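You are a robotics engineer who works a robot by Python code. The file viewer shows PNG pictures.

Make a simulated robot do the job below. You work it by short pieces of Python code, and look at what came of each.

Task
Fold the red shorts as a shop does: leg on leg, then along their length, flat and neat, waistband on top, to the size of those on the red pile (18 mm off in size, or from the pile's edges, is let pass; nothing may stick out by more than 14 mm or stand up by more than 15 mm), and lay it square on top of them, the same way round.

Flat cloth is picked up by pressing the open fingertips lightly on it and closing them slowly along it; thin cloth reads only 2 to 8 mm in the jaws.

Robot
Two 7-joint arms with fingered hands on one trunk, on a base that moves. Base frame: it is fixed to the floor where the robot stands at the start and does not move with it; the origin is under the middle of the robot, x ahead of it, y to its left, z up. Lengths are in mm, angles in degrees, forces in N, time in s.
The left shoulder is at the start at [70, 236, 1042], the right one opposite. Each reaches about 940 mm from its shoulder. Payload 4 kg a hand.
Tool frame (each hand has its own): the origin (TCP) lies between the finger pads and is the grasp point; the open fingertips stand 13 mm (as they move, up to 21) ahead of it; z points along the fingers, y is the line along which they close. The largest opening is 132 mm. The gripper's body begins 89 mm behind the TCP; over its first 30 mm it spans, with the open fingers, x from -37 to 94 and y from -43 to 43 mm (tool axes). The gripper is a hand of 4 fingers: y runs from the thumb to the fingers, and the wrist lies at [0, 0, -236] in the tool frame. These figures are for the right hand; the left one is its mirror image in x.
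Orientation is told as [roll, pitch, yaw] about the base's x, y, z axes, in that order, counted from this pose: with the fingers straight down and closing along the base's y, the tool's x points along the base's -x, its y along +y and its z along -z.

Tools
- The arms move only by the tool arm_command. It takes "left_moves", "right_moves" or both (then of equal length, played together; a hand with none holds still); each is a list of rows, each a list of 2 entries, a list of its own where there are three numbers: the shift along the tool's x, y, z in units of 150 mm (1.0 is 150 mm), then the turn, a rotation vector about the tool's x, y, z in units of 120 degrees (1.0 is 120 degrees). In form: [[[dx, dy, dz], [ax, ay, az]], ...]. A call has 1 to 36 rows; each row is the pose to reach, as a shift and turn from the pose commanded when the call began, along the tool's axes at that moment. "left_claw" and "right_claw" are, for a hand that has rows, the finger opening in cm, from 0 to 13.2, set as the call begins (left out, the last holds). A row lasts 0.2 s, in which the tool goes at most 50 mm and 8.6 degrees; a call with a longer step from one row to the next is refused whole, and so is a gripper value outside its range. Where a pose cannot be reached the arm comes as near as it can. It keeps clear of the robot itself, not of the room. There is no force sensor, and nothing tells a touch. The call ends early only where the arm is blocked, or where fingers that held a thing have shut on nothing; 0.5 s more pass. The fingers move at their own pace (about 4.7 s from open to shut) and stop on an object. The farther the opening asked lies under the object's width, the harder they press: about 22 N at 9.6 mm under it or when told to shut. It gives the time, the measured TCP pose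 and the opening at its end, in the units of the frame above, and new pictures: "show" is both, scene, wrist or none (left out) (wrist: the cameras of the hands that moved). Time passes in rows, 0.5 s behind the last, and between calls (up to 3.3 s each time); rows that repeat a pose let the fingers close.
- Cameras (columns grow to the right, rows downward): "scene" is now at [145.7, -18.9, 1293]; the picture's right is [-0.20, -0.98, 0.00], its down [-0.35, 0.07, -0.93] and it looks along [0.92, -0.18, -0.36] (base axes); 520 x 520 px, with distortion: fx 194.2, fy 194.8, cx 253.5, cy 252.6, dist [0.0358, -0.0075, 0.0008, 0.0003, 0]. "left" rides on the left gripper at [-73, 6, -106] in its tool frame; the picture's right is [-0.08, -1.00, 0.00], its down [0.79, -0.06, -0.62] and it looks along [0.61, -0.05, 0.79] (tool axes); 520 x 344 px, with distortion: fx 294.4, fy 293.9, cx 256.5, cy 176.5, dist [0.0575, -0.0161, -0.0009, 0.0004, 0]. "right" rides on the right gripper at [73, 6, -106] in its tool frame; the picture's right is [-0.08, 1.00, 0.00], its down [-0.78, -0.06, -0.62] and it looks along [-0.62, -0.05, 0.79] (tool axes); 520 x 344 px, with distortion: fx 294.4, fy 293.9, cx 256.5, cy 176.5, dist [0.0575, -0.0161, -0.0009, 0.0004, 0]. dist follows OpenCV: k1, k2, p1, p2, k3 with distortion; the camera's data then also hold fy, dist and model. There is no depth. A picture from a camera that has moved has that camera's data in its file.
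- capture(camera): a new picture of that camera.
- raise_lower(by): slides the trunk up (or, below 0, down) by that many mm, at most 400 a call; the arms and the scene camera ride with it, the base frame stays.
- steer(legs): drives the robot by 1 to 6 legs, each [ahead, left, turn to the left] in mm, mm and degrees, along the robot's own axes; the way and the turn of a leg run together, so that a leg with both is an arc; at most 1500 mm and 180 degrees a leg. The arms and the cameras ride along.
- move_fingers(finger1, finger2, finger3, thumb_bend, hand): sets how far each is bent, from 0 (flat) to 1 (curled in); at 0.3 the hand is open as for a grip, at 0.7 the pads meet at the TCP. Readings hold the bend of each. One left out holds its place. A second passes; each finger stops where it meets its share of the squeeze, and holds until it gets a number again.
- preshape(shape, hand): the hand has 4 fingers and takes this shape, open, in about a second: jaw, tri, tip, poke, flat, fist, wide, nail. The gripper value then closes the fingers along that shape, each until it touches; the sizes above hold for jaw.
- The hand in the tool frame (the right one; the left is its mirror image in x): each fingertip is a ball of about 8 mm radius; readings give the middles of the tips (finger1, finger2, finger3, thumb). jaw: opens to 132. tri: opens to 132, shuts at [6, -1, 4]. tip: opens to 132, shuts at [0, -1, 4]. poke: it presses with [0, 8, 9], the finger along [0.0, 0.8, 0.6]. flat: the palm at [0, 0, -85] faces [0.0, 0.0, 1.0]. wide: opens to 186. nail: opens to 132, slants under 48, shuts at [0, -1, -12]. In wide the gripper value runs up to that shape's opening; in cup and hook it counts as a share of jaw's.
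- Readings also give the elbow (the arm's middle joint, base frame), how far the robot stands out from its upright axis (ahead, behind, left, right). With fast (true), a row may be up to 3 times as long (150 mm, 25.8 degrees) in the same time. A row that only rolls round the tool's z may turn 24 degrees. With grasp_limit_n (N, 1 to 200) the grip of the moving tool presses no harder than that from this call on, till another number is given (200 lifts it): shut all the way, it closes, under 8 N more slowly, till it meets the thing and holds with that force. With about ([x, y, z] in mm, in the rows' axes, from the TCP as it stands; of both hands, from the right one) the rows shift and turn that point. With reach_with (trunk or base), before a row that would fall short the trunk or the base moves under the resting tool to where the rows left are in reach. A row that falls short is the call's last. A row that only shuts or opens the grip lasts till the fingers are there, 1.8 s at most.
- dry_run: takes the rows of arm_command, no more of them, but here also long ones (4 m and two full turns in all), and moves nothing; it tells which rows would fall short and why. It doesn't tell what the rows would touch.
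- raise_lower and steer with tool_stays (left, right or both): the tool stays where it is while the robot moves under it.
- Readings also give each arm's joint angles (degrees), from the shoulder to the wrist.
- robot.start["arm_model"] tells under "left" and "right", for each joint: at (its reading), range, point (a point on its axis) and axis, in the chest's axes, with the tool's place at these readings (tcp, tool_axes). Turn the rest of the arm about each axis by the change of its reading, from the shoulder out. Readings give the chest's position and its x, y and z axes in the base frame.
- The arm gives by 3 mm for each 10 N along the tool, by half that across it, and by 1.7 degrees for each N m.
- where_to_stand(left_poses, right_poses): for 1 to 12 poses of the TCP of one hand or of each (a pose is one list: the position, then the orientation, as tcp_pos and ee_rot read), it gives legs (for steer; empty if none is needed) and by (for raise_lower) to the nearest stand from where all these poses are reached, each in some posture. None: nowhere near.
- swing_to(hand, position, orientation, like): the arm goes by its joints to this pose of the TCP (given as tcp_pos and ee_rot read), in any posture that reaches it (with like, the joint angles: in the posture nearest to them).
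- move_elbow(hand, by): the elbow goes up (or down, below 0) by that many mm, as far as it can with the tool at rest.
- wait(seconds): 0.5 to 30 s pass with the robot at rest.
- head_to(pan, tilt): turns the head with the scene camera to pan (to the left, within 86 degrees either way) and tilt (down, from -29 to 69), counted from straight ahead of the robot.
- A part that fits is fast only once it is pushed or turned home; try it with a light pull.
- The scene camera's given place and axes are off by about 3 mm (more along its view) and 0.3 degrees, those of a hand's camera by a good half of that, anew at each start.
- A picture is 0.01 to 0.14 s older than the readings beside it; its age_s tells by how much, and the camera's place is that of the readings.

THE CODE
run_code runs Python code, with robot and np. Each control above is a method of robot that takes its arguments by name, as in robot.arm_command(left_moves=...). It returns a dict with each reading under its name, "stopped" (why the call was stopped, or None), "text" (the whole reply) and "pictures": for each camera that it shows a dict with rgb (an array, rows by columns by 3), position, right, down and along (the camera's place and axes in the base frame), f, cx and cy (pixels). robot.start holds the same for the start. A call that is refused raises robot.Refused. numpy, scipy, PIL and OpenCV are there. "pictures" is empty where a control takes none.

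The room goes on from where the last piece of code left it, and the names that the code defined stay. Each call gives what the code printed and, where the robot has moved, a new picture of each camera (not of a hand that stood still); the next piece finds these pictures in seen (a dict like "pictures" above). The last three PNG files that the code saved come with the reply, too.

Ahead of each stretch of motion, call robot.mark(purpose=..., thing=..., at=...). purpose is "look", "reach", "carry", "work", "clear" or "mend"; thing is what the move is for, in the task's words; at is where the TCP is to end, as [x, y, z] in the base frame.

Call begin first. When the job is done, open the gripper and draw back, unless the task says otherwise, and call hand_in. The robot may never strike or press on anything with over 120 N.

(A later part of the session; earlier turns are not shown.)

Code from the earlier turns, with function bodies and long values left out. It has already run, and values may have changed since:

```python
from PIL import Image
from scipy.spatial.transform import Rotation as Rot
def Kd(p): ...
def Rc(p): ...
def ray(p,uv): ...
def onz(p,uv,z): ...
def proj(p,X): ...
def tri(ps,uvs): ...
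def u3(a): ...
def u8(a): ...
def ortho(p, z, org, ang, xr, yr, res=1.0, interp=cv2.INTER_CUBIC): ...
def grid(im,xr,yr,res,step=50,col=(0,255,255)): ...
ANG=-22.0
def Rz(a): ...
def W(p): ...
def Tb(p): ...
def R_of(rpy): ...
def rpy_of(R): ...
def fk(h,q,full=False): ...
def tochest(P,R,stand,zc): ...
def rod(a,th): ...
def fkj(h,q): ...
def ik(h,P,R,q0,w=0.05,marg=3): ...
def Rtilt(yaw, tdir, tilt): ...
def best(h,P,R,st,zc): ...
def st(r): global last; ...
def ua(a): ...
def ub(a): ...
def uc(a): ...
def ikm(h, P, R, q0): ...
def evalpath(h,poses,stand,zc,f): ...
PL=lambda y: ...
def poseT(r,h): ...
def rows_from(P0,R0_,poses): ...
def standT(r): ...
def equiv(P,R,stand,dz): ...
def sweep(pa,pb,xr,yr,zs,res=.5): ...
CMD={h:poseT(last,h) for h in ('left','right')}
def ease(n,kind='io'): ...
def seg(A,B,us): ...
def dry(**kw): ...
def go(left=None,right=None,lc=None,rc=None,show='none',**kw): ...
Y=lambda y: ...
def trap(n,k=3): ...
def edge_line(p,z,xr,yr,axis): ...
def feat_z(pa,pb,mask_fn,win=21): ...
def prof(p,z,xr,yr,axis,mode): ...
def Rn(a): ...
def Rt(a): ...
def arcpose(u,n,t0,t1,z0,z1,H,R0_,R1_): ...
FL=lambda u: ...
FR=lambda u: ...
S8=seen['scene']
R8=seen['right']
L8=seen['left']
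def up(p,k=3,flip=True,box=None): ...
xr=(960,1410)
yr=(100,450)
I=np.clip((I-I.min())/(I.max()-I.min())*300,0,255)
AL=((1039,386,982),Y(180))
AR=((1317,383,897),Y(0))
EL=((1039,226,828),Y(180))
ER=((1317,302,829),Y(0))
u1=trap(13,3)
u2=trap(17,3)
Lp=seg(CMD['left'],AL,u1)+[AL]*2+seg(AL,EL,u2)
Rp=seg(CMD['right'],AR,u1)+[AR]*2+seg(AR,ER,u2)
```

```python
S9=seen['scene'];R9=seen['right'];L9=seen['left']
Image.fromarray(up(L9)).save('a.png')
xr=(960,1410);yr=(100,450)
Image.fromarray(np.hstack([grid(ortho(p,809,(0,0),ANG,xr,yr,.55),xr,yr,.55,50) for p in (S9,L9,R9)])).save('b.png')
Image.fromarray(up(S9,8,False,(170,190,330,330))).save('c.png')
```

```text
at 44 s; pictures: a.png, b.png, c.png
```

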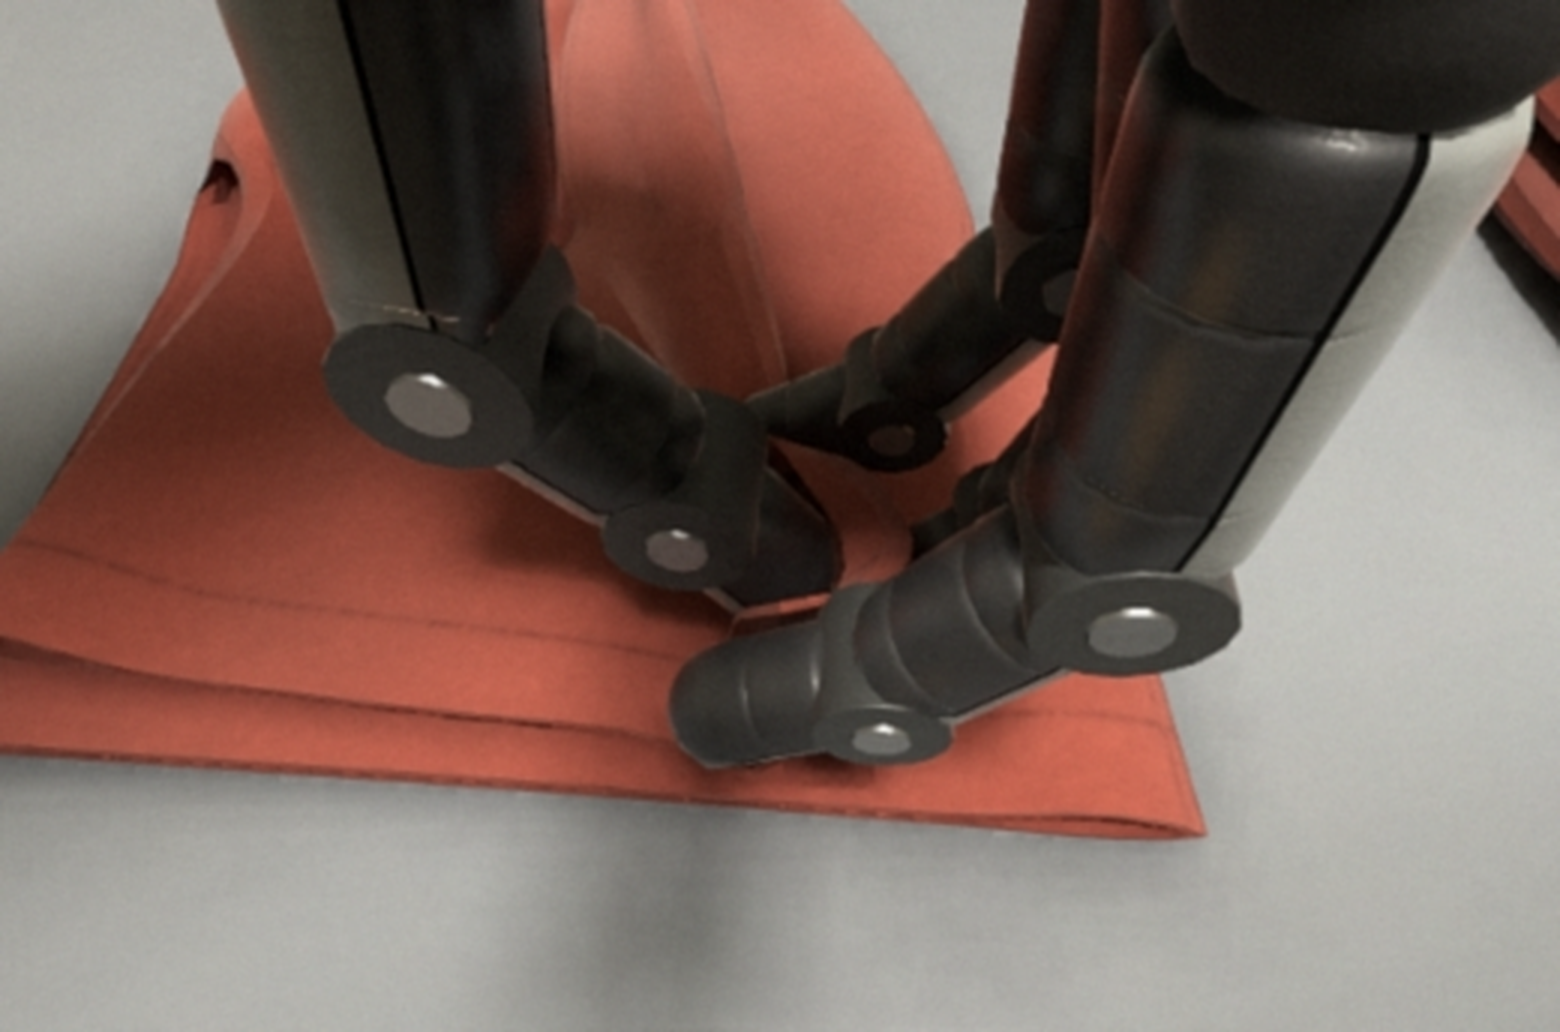

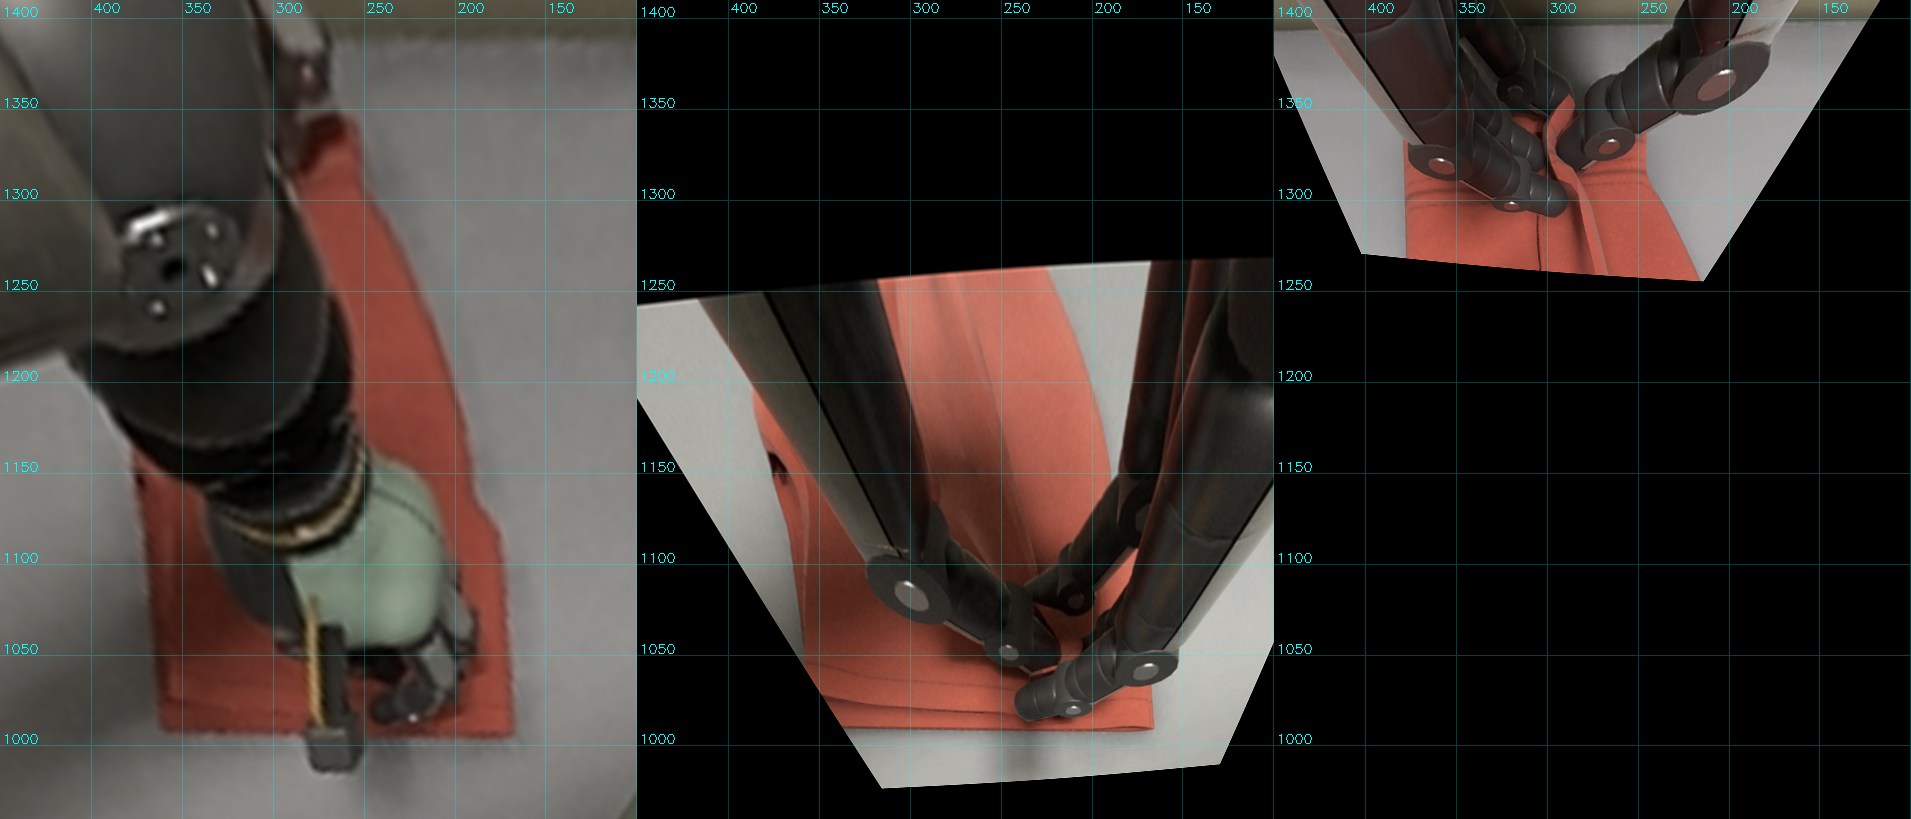

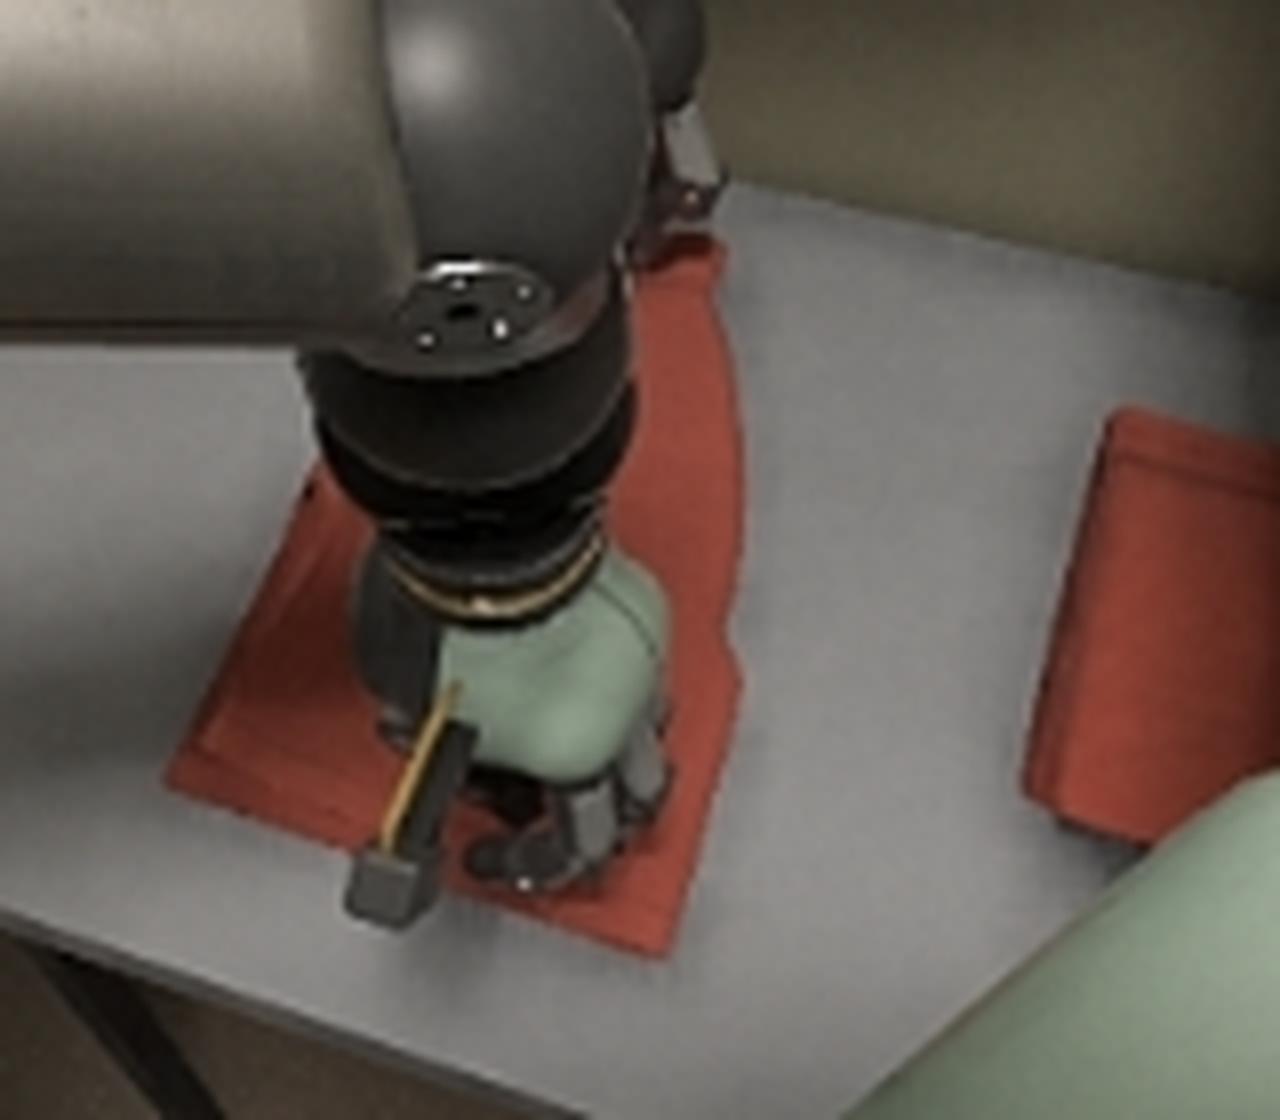

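```python
def poly(pts,R):
    return [(np.array(p,float),R) for p in pts]
Lp=poly([(1039,226,828),(1039,225,828),(1039,220,827),(1038,212,826),(1038,203,826),(1038,194,826),(1038,185,827),(1038,176,828),(1038,167,830),(1038,160,835),(1040,158,846),(1044,165,866),(1050,185,892),(1056,215,918),(1060,245,938),(1062,262,948),(1062,268,950)],Y(180))
Rp=poly([(1317,302,829),(1317,301,829),(1317,296,830),(1317,288,830),(1317,279,831),(1317,270,832),(1317,261,833),(1317,252,835),(1317,243,837),(1316,235,842),(1313,228,852),(1305,220,871),(1290,210,896),(1272,198,920),(1256,188,939),(1247,182,948),(1244,180,950)],Y(0))
dry(left=Lp,right=Rp)
```

```text
left hand would fall short: row 12 (row 12: the arm would meet the robot's body; short by 17.0 mm and 0.0 degrees; another posture of the arm reaches the last pose; with reach_with the robot looks for a place from which the rows are in reach)
left fingertips at the last pose, as now bent (base frame): [[1065.0, -136.0, 951.0], [1078.0, -164.0, 944.0], [1107.0, -154.0, 951.0], [1085.0, -148.0, 949.0]]
right fingertips at the last pose, as now bent (base frame): [[1198.0, -294.0, 947.0], [1223.0, -294.0, 943.0], [1240.0, -313.0, 948.0], [1215.0, -313.0, 947.0]]
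at 44 s; pictures: scene
```

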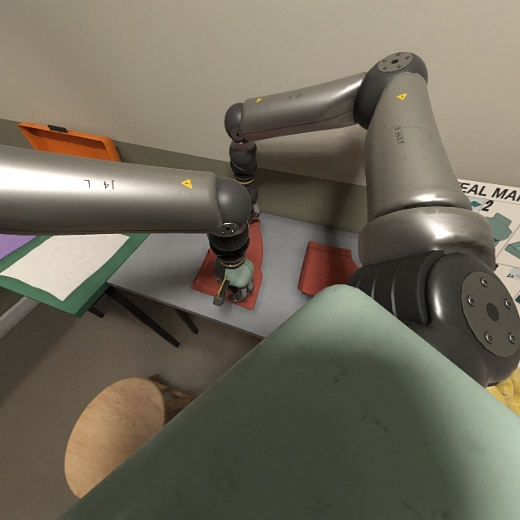

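```python
Lsw=[((1039,226,828),0),((1039,225,828),0),((1039,219,827),1),((1038,210,826),3),((1038,200,826),5),((1038,190,826),7),((1038,180,827),9),((1038,170,828),11),((1038,161,831),13),((1038,156,838),14),((1040,158,850),14)]
Lp=[(np.array(p,float),Rtilt(180,-90,a)) for p,a in Lsw]
Rp=poly([(1317,302,829),(1317,301,829),(1317,295,830),(1317,286,830),(1317,276,831),(1317,266,832),(1317,256,833),(1317,246,835),(1317,236,838),(1316,228,844),(1314,223,854)],Y(0))
def bez(P,u):
    P=[np.array(p,float) for p in P]
    while len(P)>1:P=[a+(b-a)*u for a,b in zip(P[:-1],P[1:])]
    return P[0]
def curve(A,ctrl,B,us):
    rr=seg(A,B,us);return [(bez([A[0],*ctrl,B[0]],u),R) for u,(p,R) in zip(us,rr)]
v=np.r_[.6,.85,np.ones(10),.7,.35];uu=np.cumsum(v)/v.sum()
Lp+=curve(Lp[-1],[(1050,190,940)],((1110,400,950),Y(90)),uu)
Rp+=curve(Rp[-1],[(1300,205,940)],((1190,185,950),Y(90)),uu)
dry(left=Lp,right=Rp)
def steps(h,p):
    p=[CMD[h]]+list(p)
    return round(max(np.linalg.norm(np.array(a[0],float)-b[0]) for a,b in zip(p[:-1],p[1:])),1),round(max(np.degrees(Rot.from_matrix(a[1].T@b[1]).magnitude()) for a,b in zip(p[:-1],p[1:])),1)
print(steps('left',Lp),steps('right',Rp))
```

```text
every row is in reach
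left fingertips at the last pose, as now bent (base frame): [[1192.0, -27.0, 951.0], [1164.0, -40.0, 944.0], [1174.0, -69.0, 951.0], [1180.0, -47.0, 949.0]]
right fingertips at the last pose, as now bent (base frame): [[1168.0, -297.0, 947.0], [1167.0, -272.0, 943.0], [1187.0, -255.0, 948.0], [1186.0, -280.0, 947.0]]
(np.float64(31.4), np.float64(7.3)) (np.float64(16.3), np.float64(7.2))
at 44 s; pictures: scene
```

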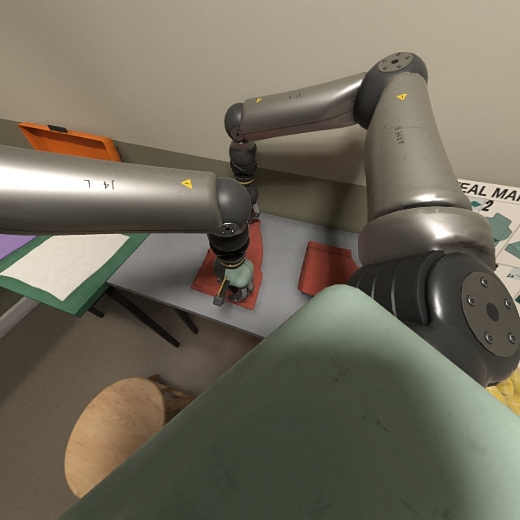

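```python
robot.mark(purpose='clear',thing='red shorts',at=W([1110,400,950]).tolist())
r=go(left=Lp,right=Rp,lc=7.0,rc=7.0)
```

```text
t 50.1 stopped None base [676.1, -241.3, 34.9] [717.3  29.5] chest z 1113.0
  left T [1108.9  398.9  950.5] rpyT [ 0.3 -0.  89.8] open 69.8 q [133, -18, -127, 73, -50, 53, -51]
  right T [1190.9  184.2  950.4] rpyT [-0.1  0.  90. ] open 69.8 q [150, 60, -131, 132, -83, 29, 30]
    left meas-cmd [-1.1 -1.1  0.5] tips [[-22.5, 42.6, 4.5], [-0.9, 42.8, 5.3], [22.6, 43.0, 4.9], [-0.4, -44.7, 3.7]]
    right meas-cmd [ 0.9 -0.8  0.4] tips [[22.7, 43.4, 5.2], [-0.6, 42.9, 5.8], [-22.7, 43.2, 4.9], [-0.3, -44.2, 4.7]]
at 50 s; pictures: scene, right, left
```

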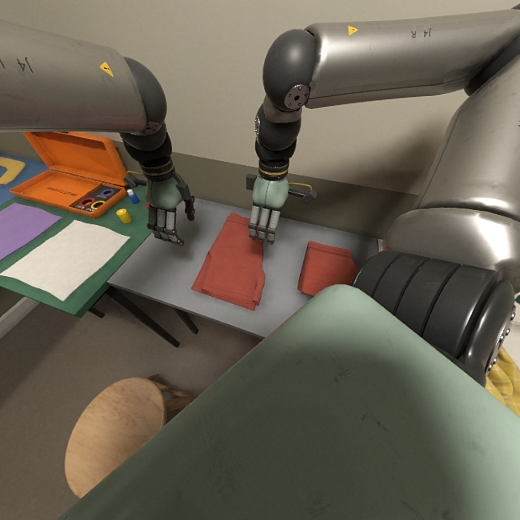

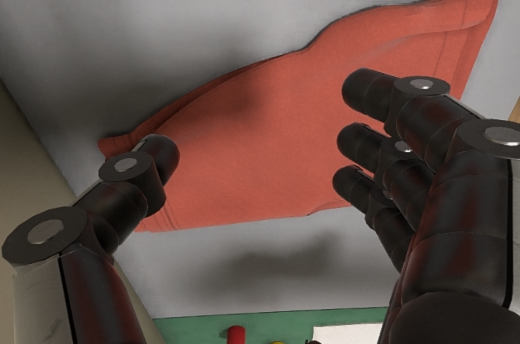

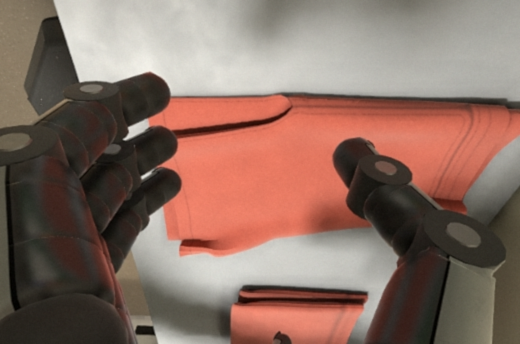

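```python
S10=seen['scene'];R10=seen['right'];L10=seen['left']
xr=(960,1410);yr=(100,450)
Image.fromarray(np.hstack([grid(ortho(p,811,(0,0),ANG,xr,yr,.55),xr,yr,.55,50) for p in (S10,L10,R10)])).save('a.png')
Image.fromarray(up(L10)).save('b.png')
Image.fromarray(up(R10)).save('c.png')
```

```text
at 50 s; pictures: a.png, b.png, c.png
```

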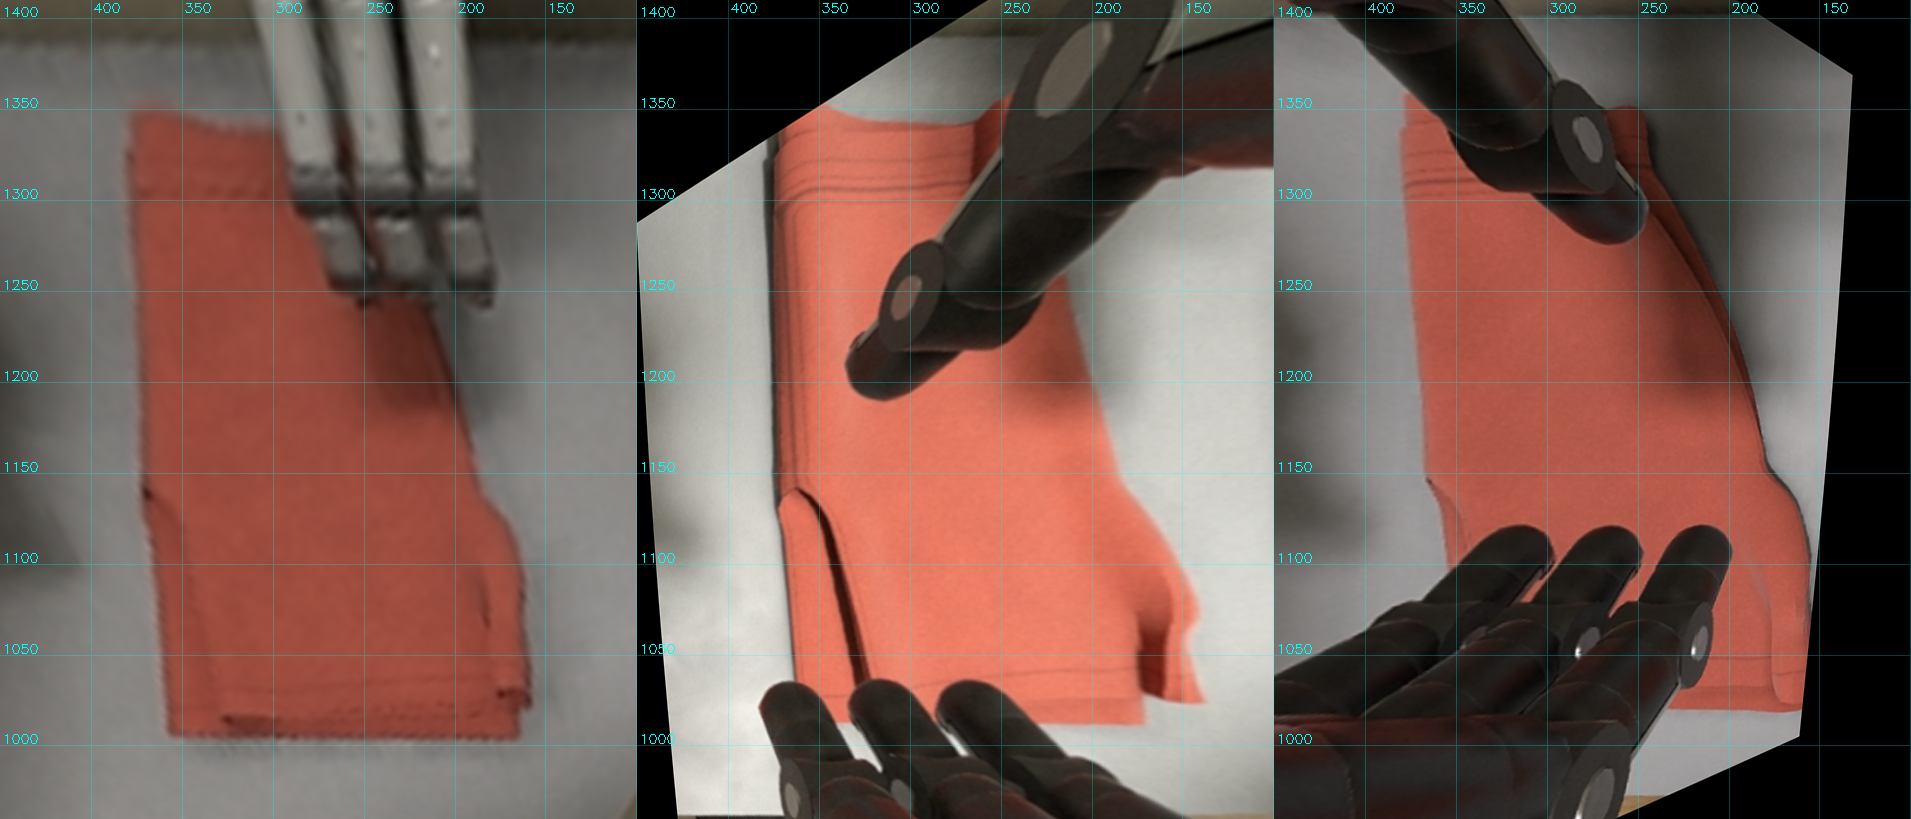

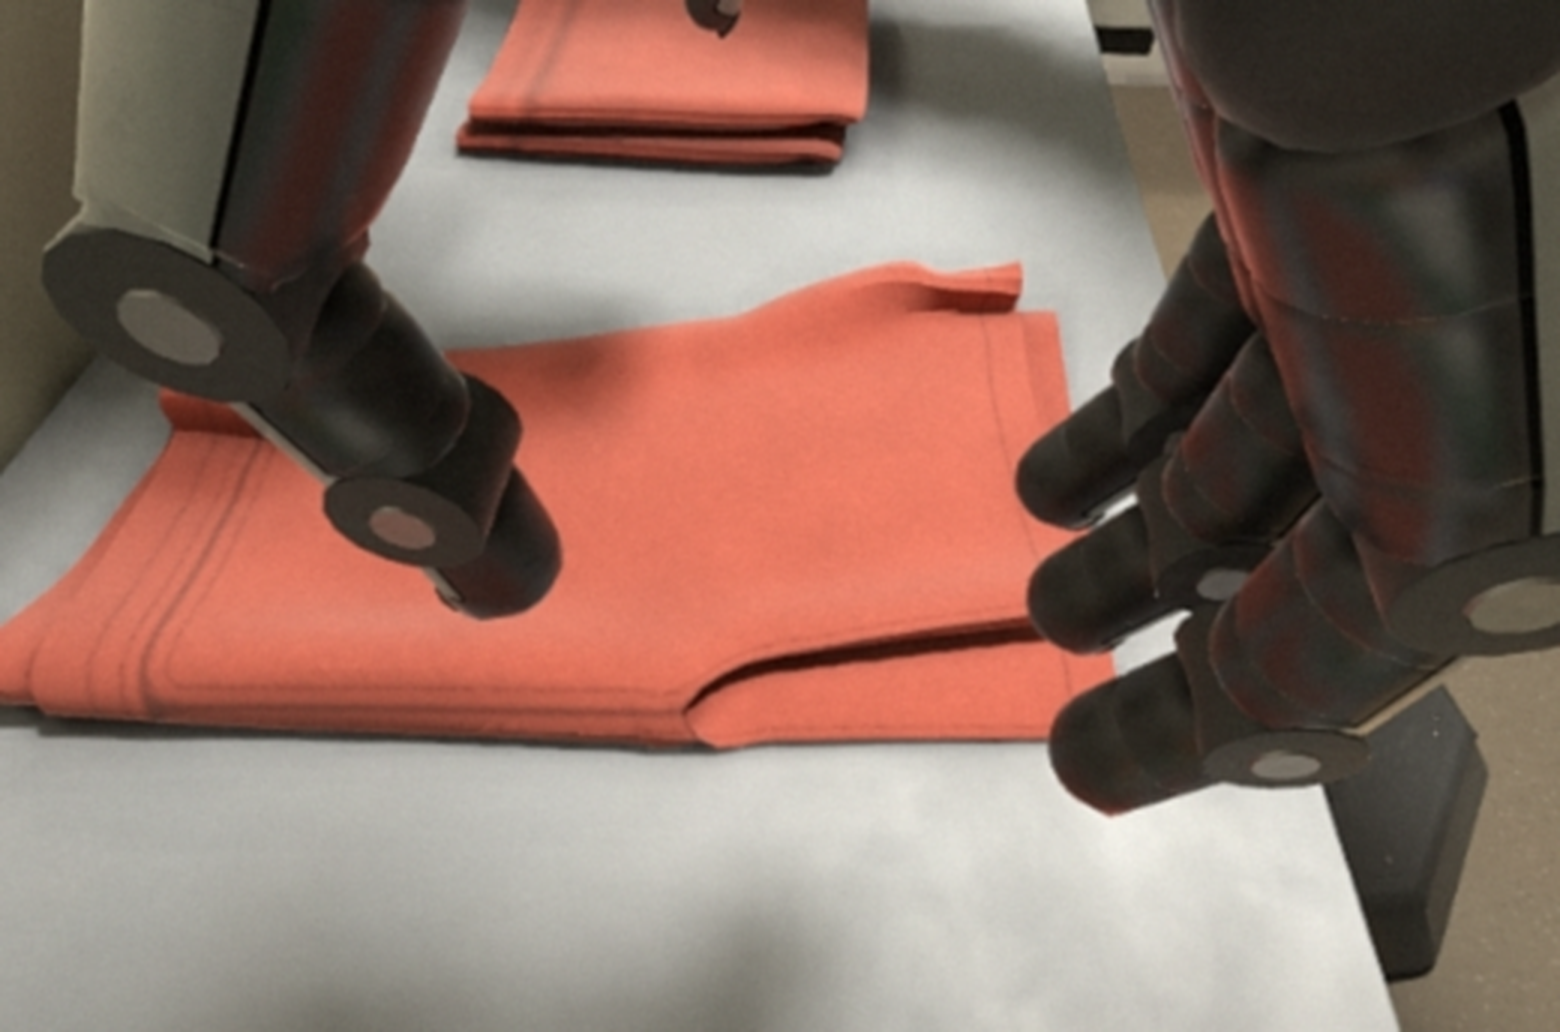

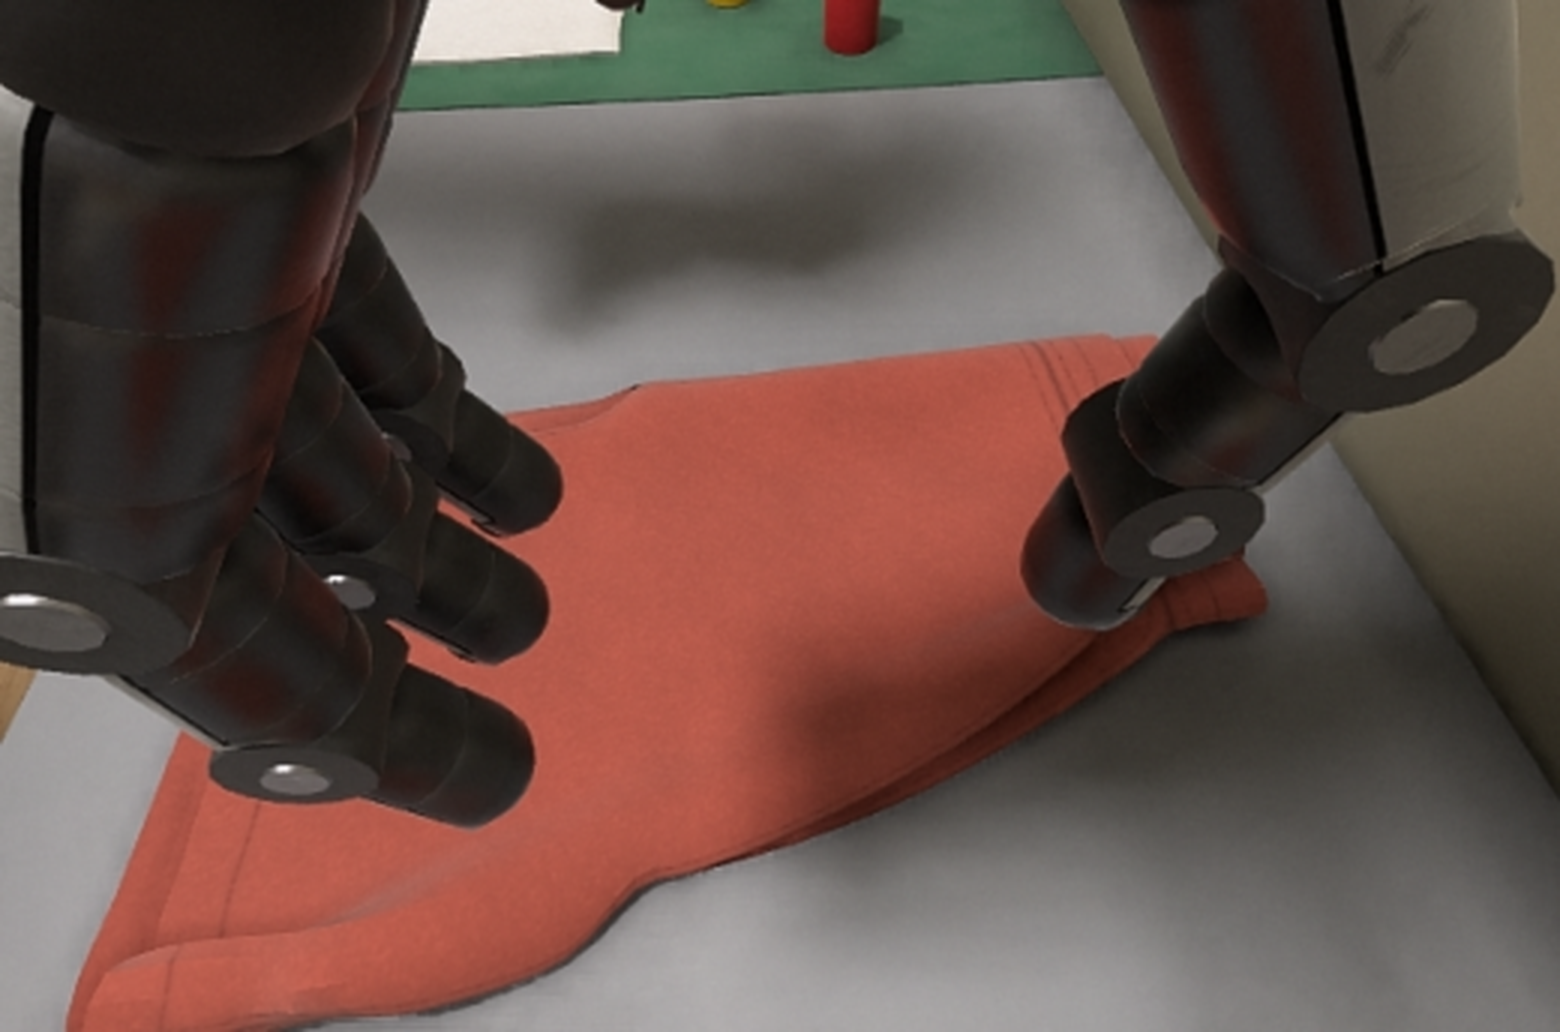

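```python
def enh(I,g=1.0):
    I=I.astype(float);G=I[...,0]*.6+I[...,1]*.2+I[...,2]*.2
    lo,hi=np.percentile(G,[1,99.5]);return (np.clip((I-lo*.7)/(hi*1.3-lo*.7),0,1)**g*255).astype(np.uint8)
Image.fromarray(enh(up(L10,12,True,(150,200,270,275)))).save('a.png')
Image.fromarray(enh(up(R10,8,True,(320,0,520,90)))).save('b.png')
Image.fromarray(enh(up(S10,14,False,(185,205,285,315)))).save('c.png')
```

```text
at 50 s; pictures: a.png, b.png, c.png
```

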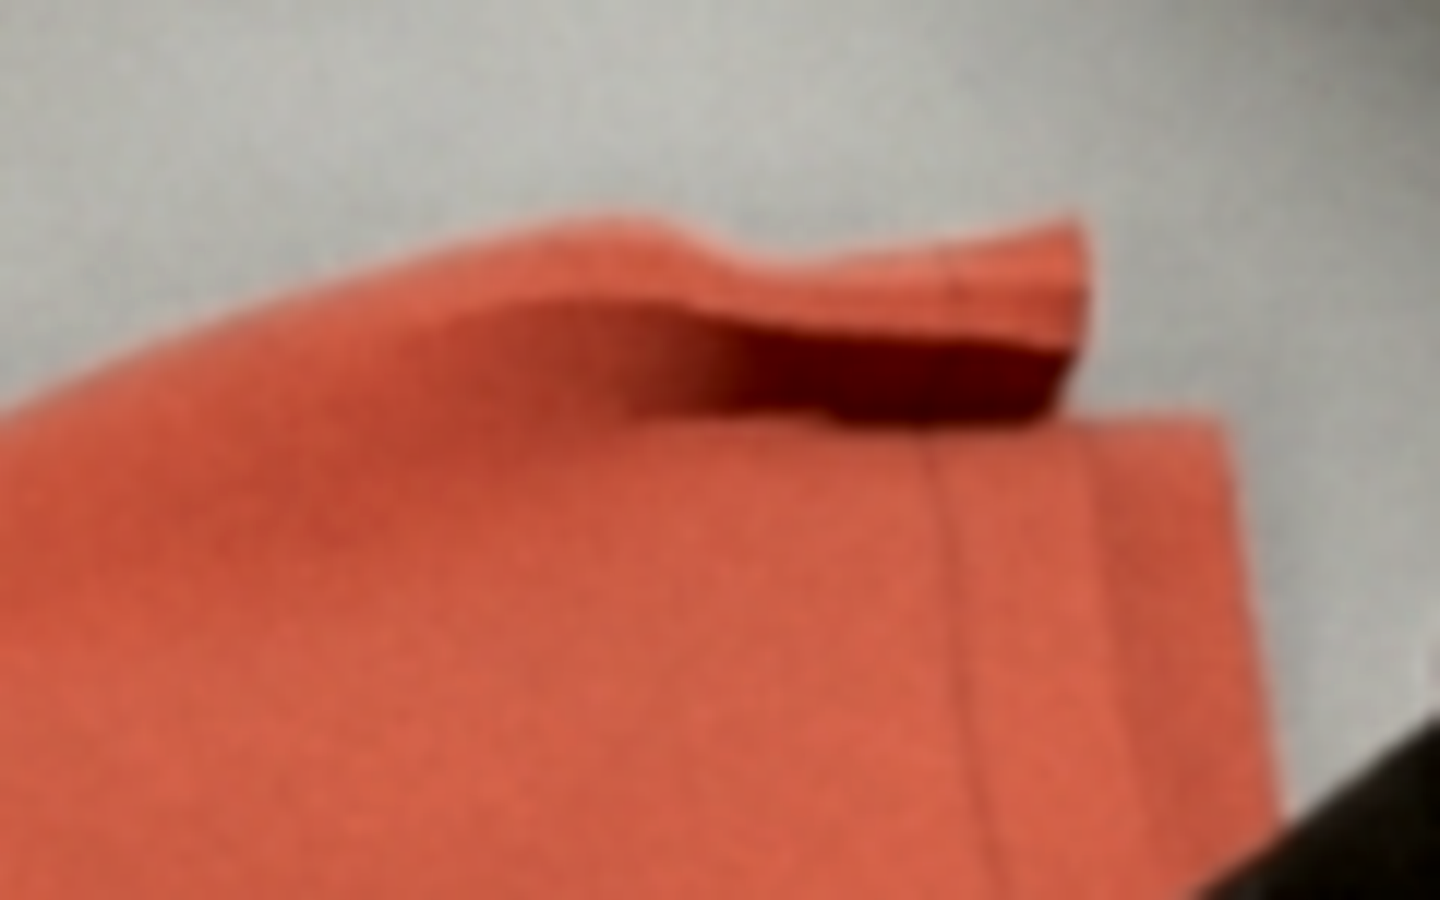

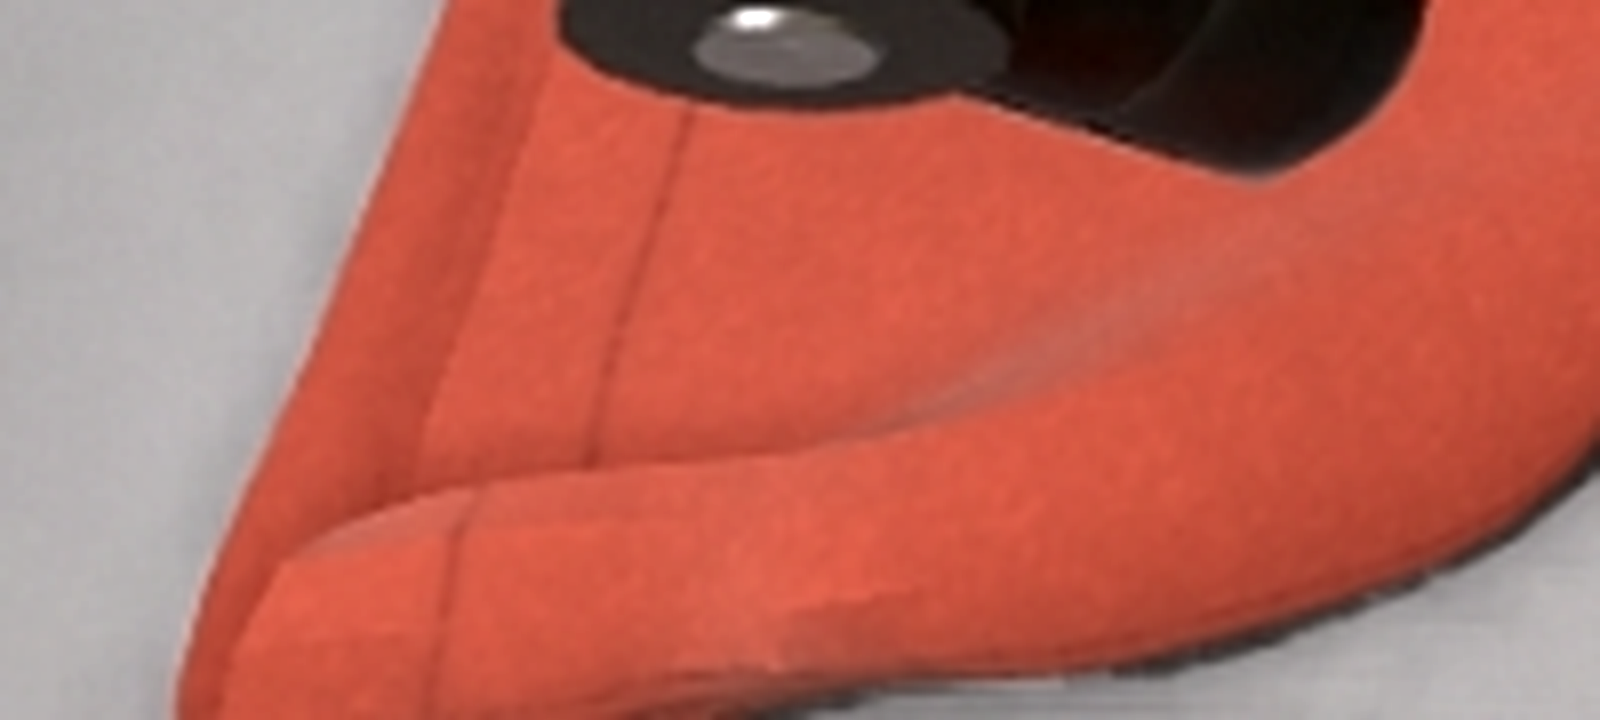

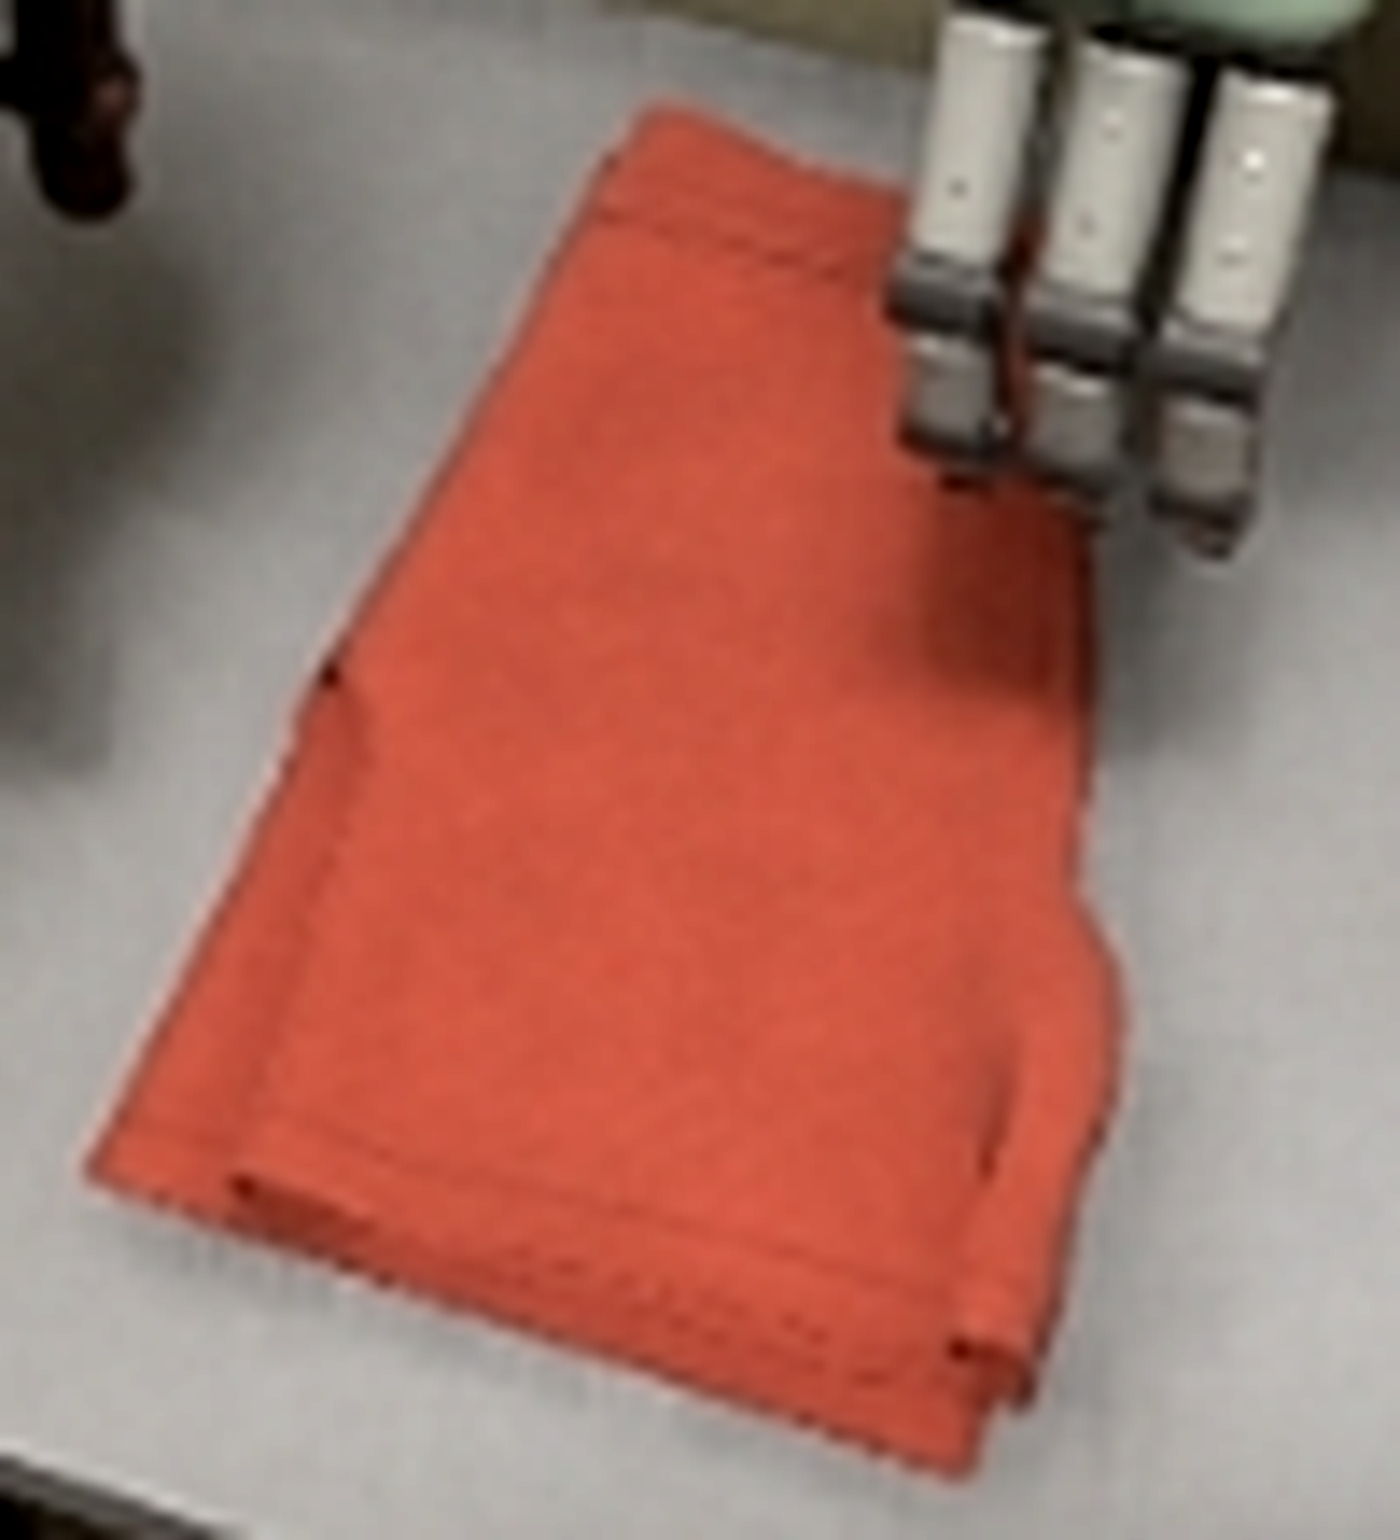

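```python
def uz(a,k,box,flip=True):
    a=(np.array(a,float)+.5)/k-.5
    return np.array([box[2]-1,box[3]-1])-a if flip else a+[box[0],box[1]]
def onn(p,uv,n):
    r=Tb(ray(p,uv));o=Tb(p['position']);return o+r*((n-o[0])/r[:,0])[:,None]
bl=(150,200,270,275);br=(320,0,520,90)
print(Tb(L10['position']),Tb(R10['position']),Tb(S10['position']))
print('L base',Tb(onz(L10,uz([[925,430],[1000,890],[1225,415],[1085,425]],12,bl),810)))
print('R base',Tb(onz(R10,uz([[592,465],[692,110],[415,490]],8,br),810)))
for n in (1039,1041): print('L',n,onn(L10,uz([[925,425],[960,335],[955,295],[945,250]],12,bl),n))
for n in (1048,1050): print('R',n,onn(R10,uz([[480,490],[460,530],[440,630],[432,715]],8,br),n))
X,e=tri([L10,R10],[uz([945,250],12,bl),uz([460,530],8,br)]);print(Tb(X),e)
X,e=tri([L10,S10],[uz([1080,215],12,bl),uz([1025,1350],14,(185,205,285,315),False)]);print(Tb(X),e)
X,e=tri([L10,S10],[uz([1080,350],12,bl),uz([950,1335],14,(185,205,285,315),False)]);print(Tb(X),e)
Image.fromarray(enh(up(L10,12,True,(400,95,520,230)))).save('a.png')
Image.fromarray(enh(up(R10,12,True,(85,100,205,190)))).save('b.png')
Image.fromarray(enh(up(L10,9,True,(215,275,385,344)))).save('c.png')
```

```text
[1104.2  472.5 1056.4] [1185.6  111.8 1057.4] [ 816.8  100.5 1317. ]
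L base [[1042.5  173.8  810. ]
 [1039.4  239.8  810. ]
 [1010.8  169.1  810. ]
 [1025.6  171.8  810. ]]
R base [[1048.7  177.4  810. ]
 [1047.9  210.7  810. ]
 [1033.3  176.8  810. ]]
L 1039 [[1039.   156.3  796.2]
 [1039.   163.5  814.4]
 [1039.   156.3  814.1]
 [1039.   145.6  811.8]]
L 1041 [[1041.   166.   804.2]
 [1041.   172.9  821.9]
 [1041.   166.   821.5]
 [1041.   155.6  819.3]]
R 1048 [[1048.   172.4  824.8]
 [1048.   169.1  825.8]
 [1048.   161.8  824. ]
 [1048.   156.   821.2]]
R 1050 [[1050.   171.5  828.2]
 [1050.   168.2  829.2]
 [1050.   161.1  827.4]
 [1050.   155.3  824.6]]
[1045.8  168.5  827.3] [2.7, 2.7]
[1027.5  159.9  826.6] [1.5, 1.5]
[1027.7  175.2  821.5] [1.4, 1.4]
at 50 s; pictures: a.png, b.png, c.png
```

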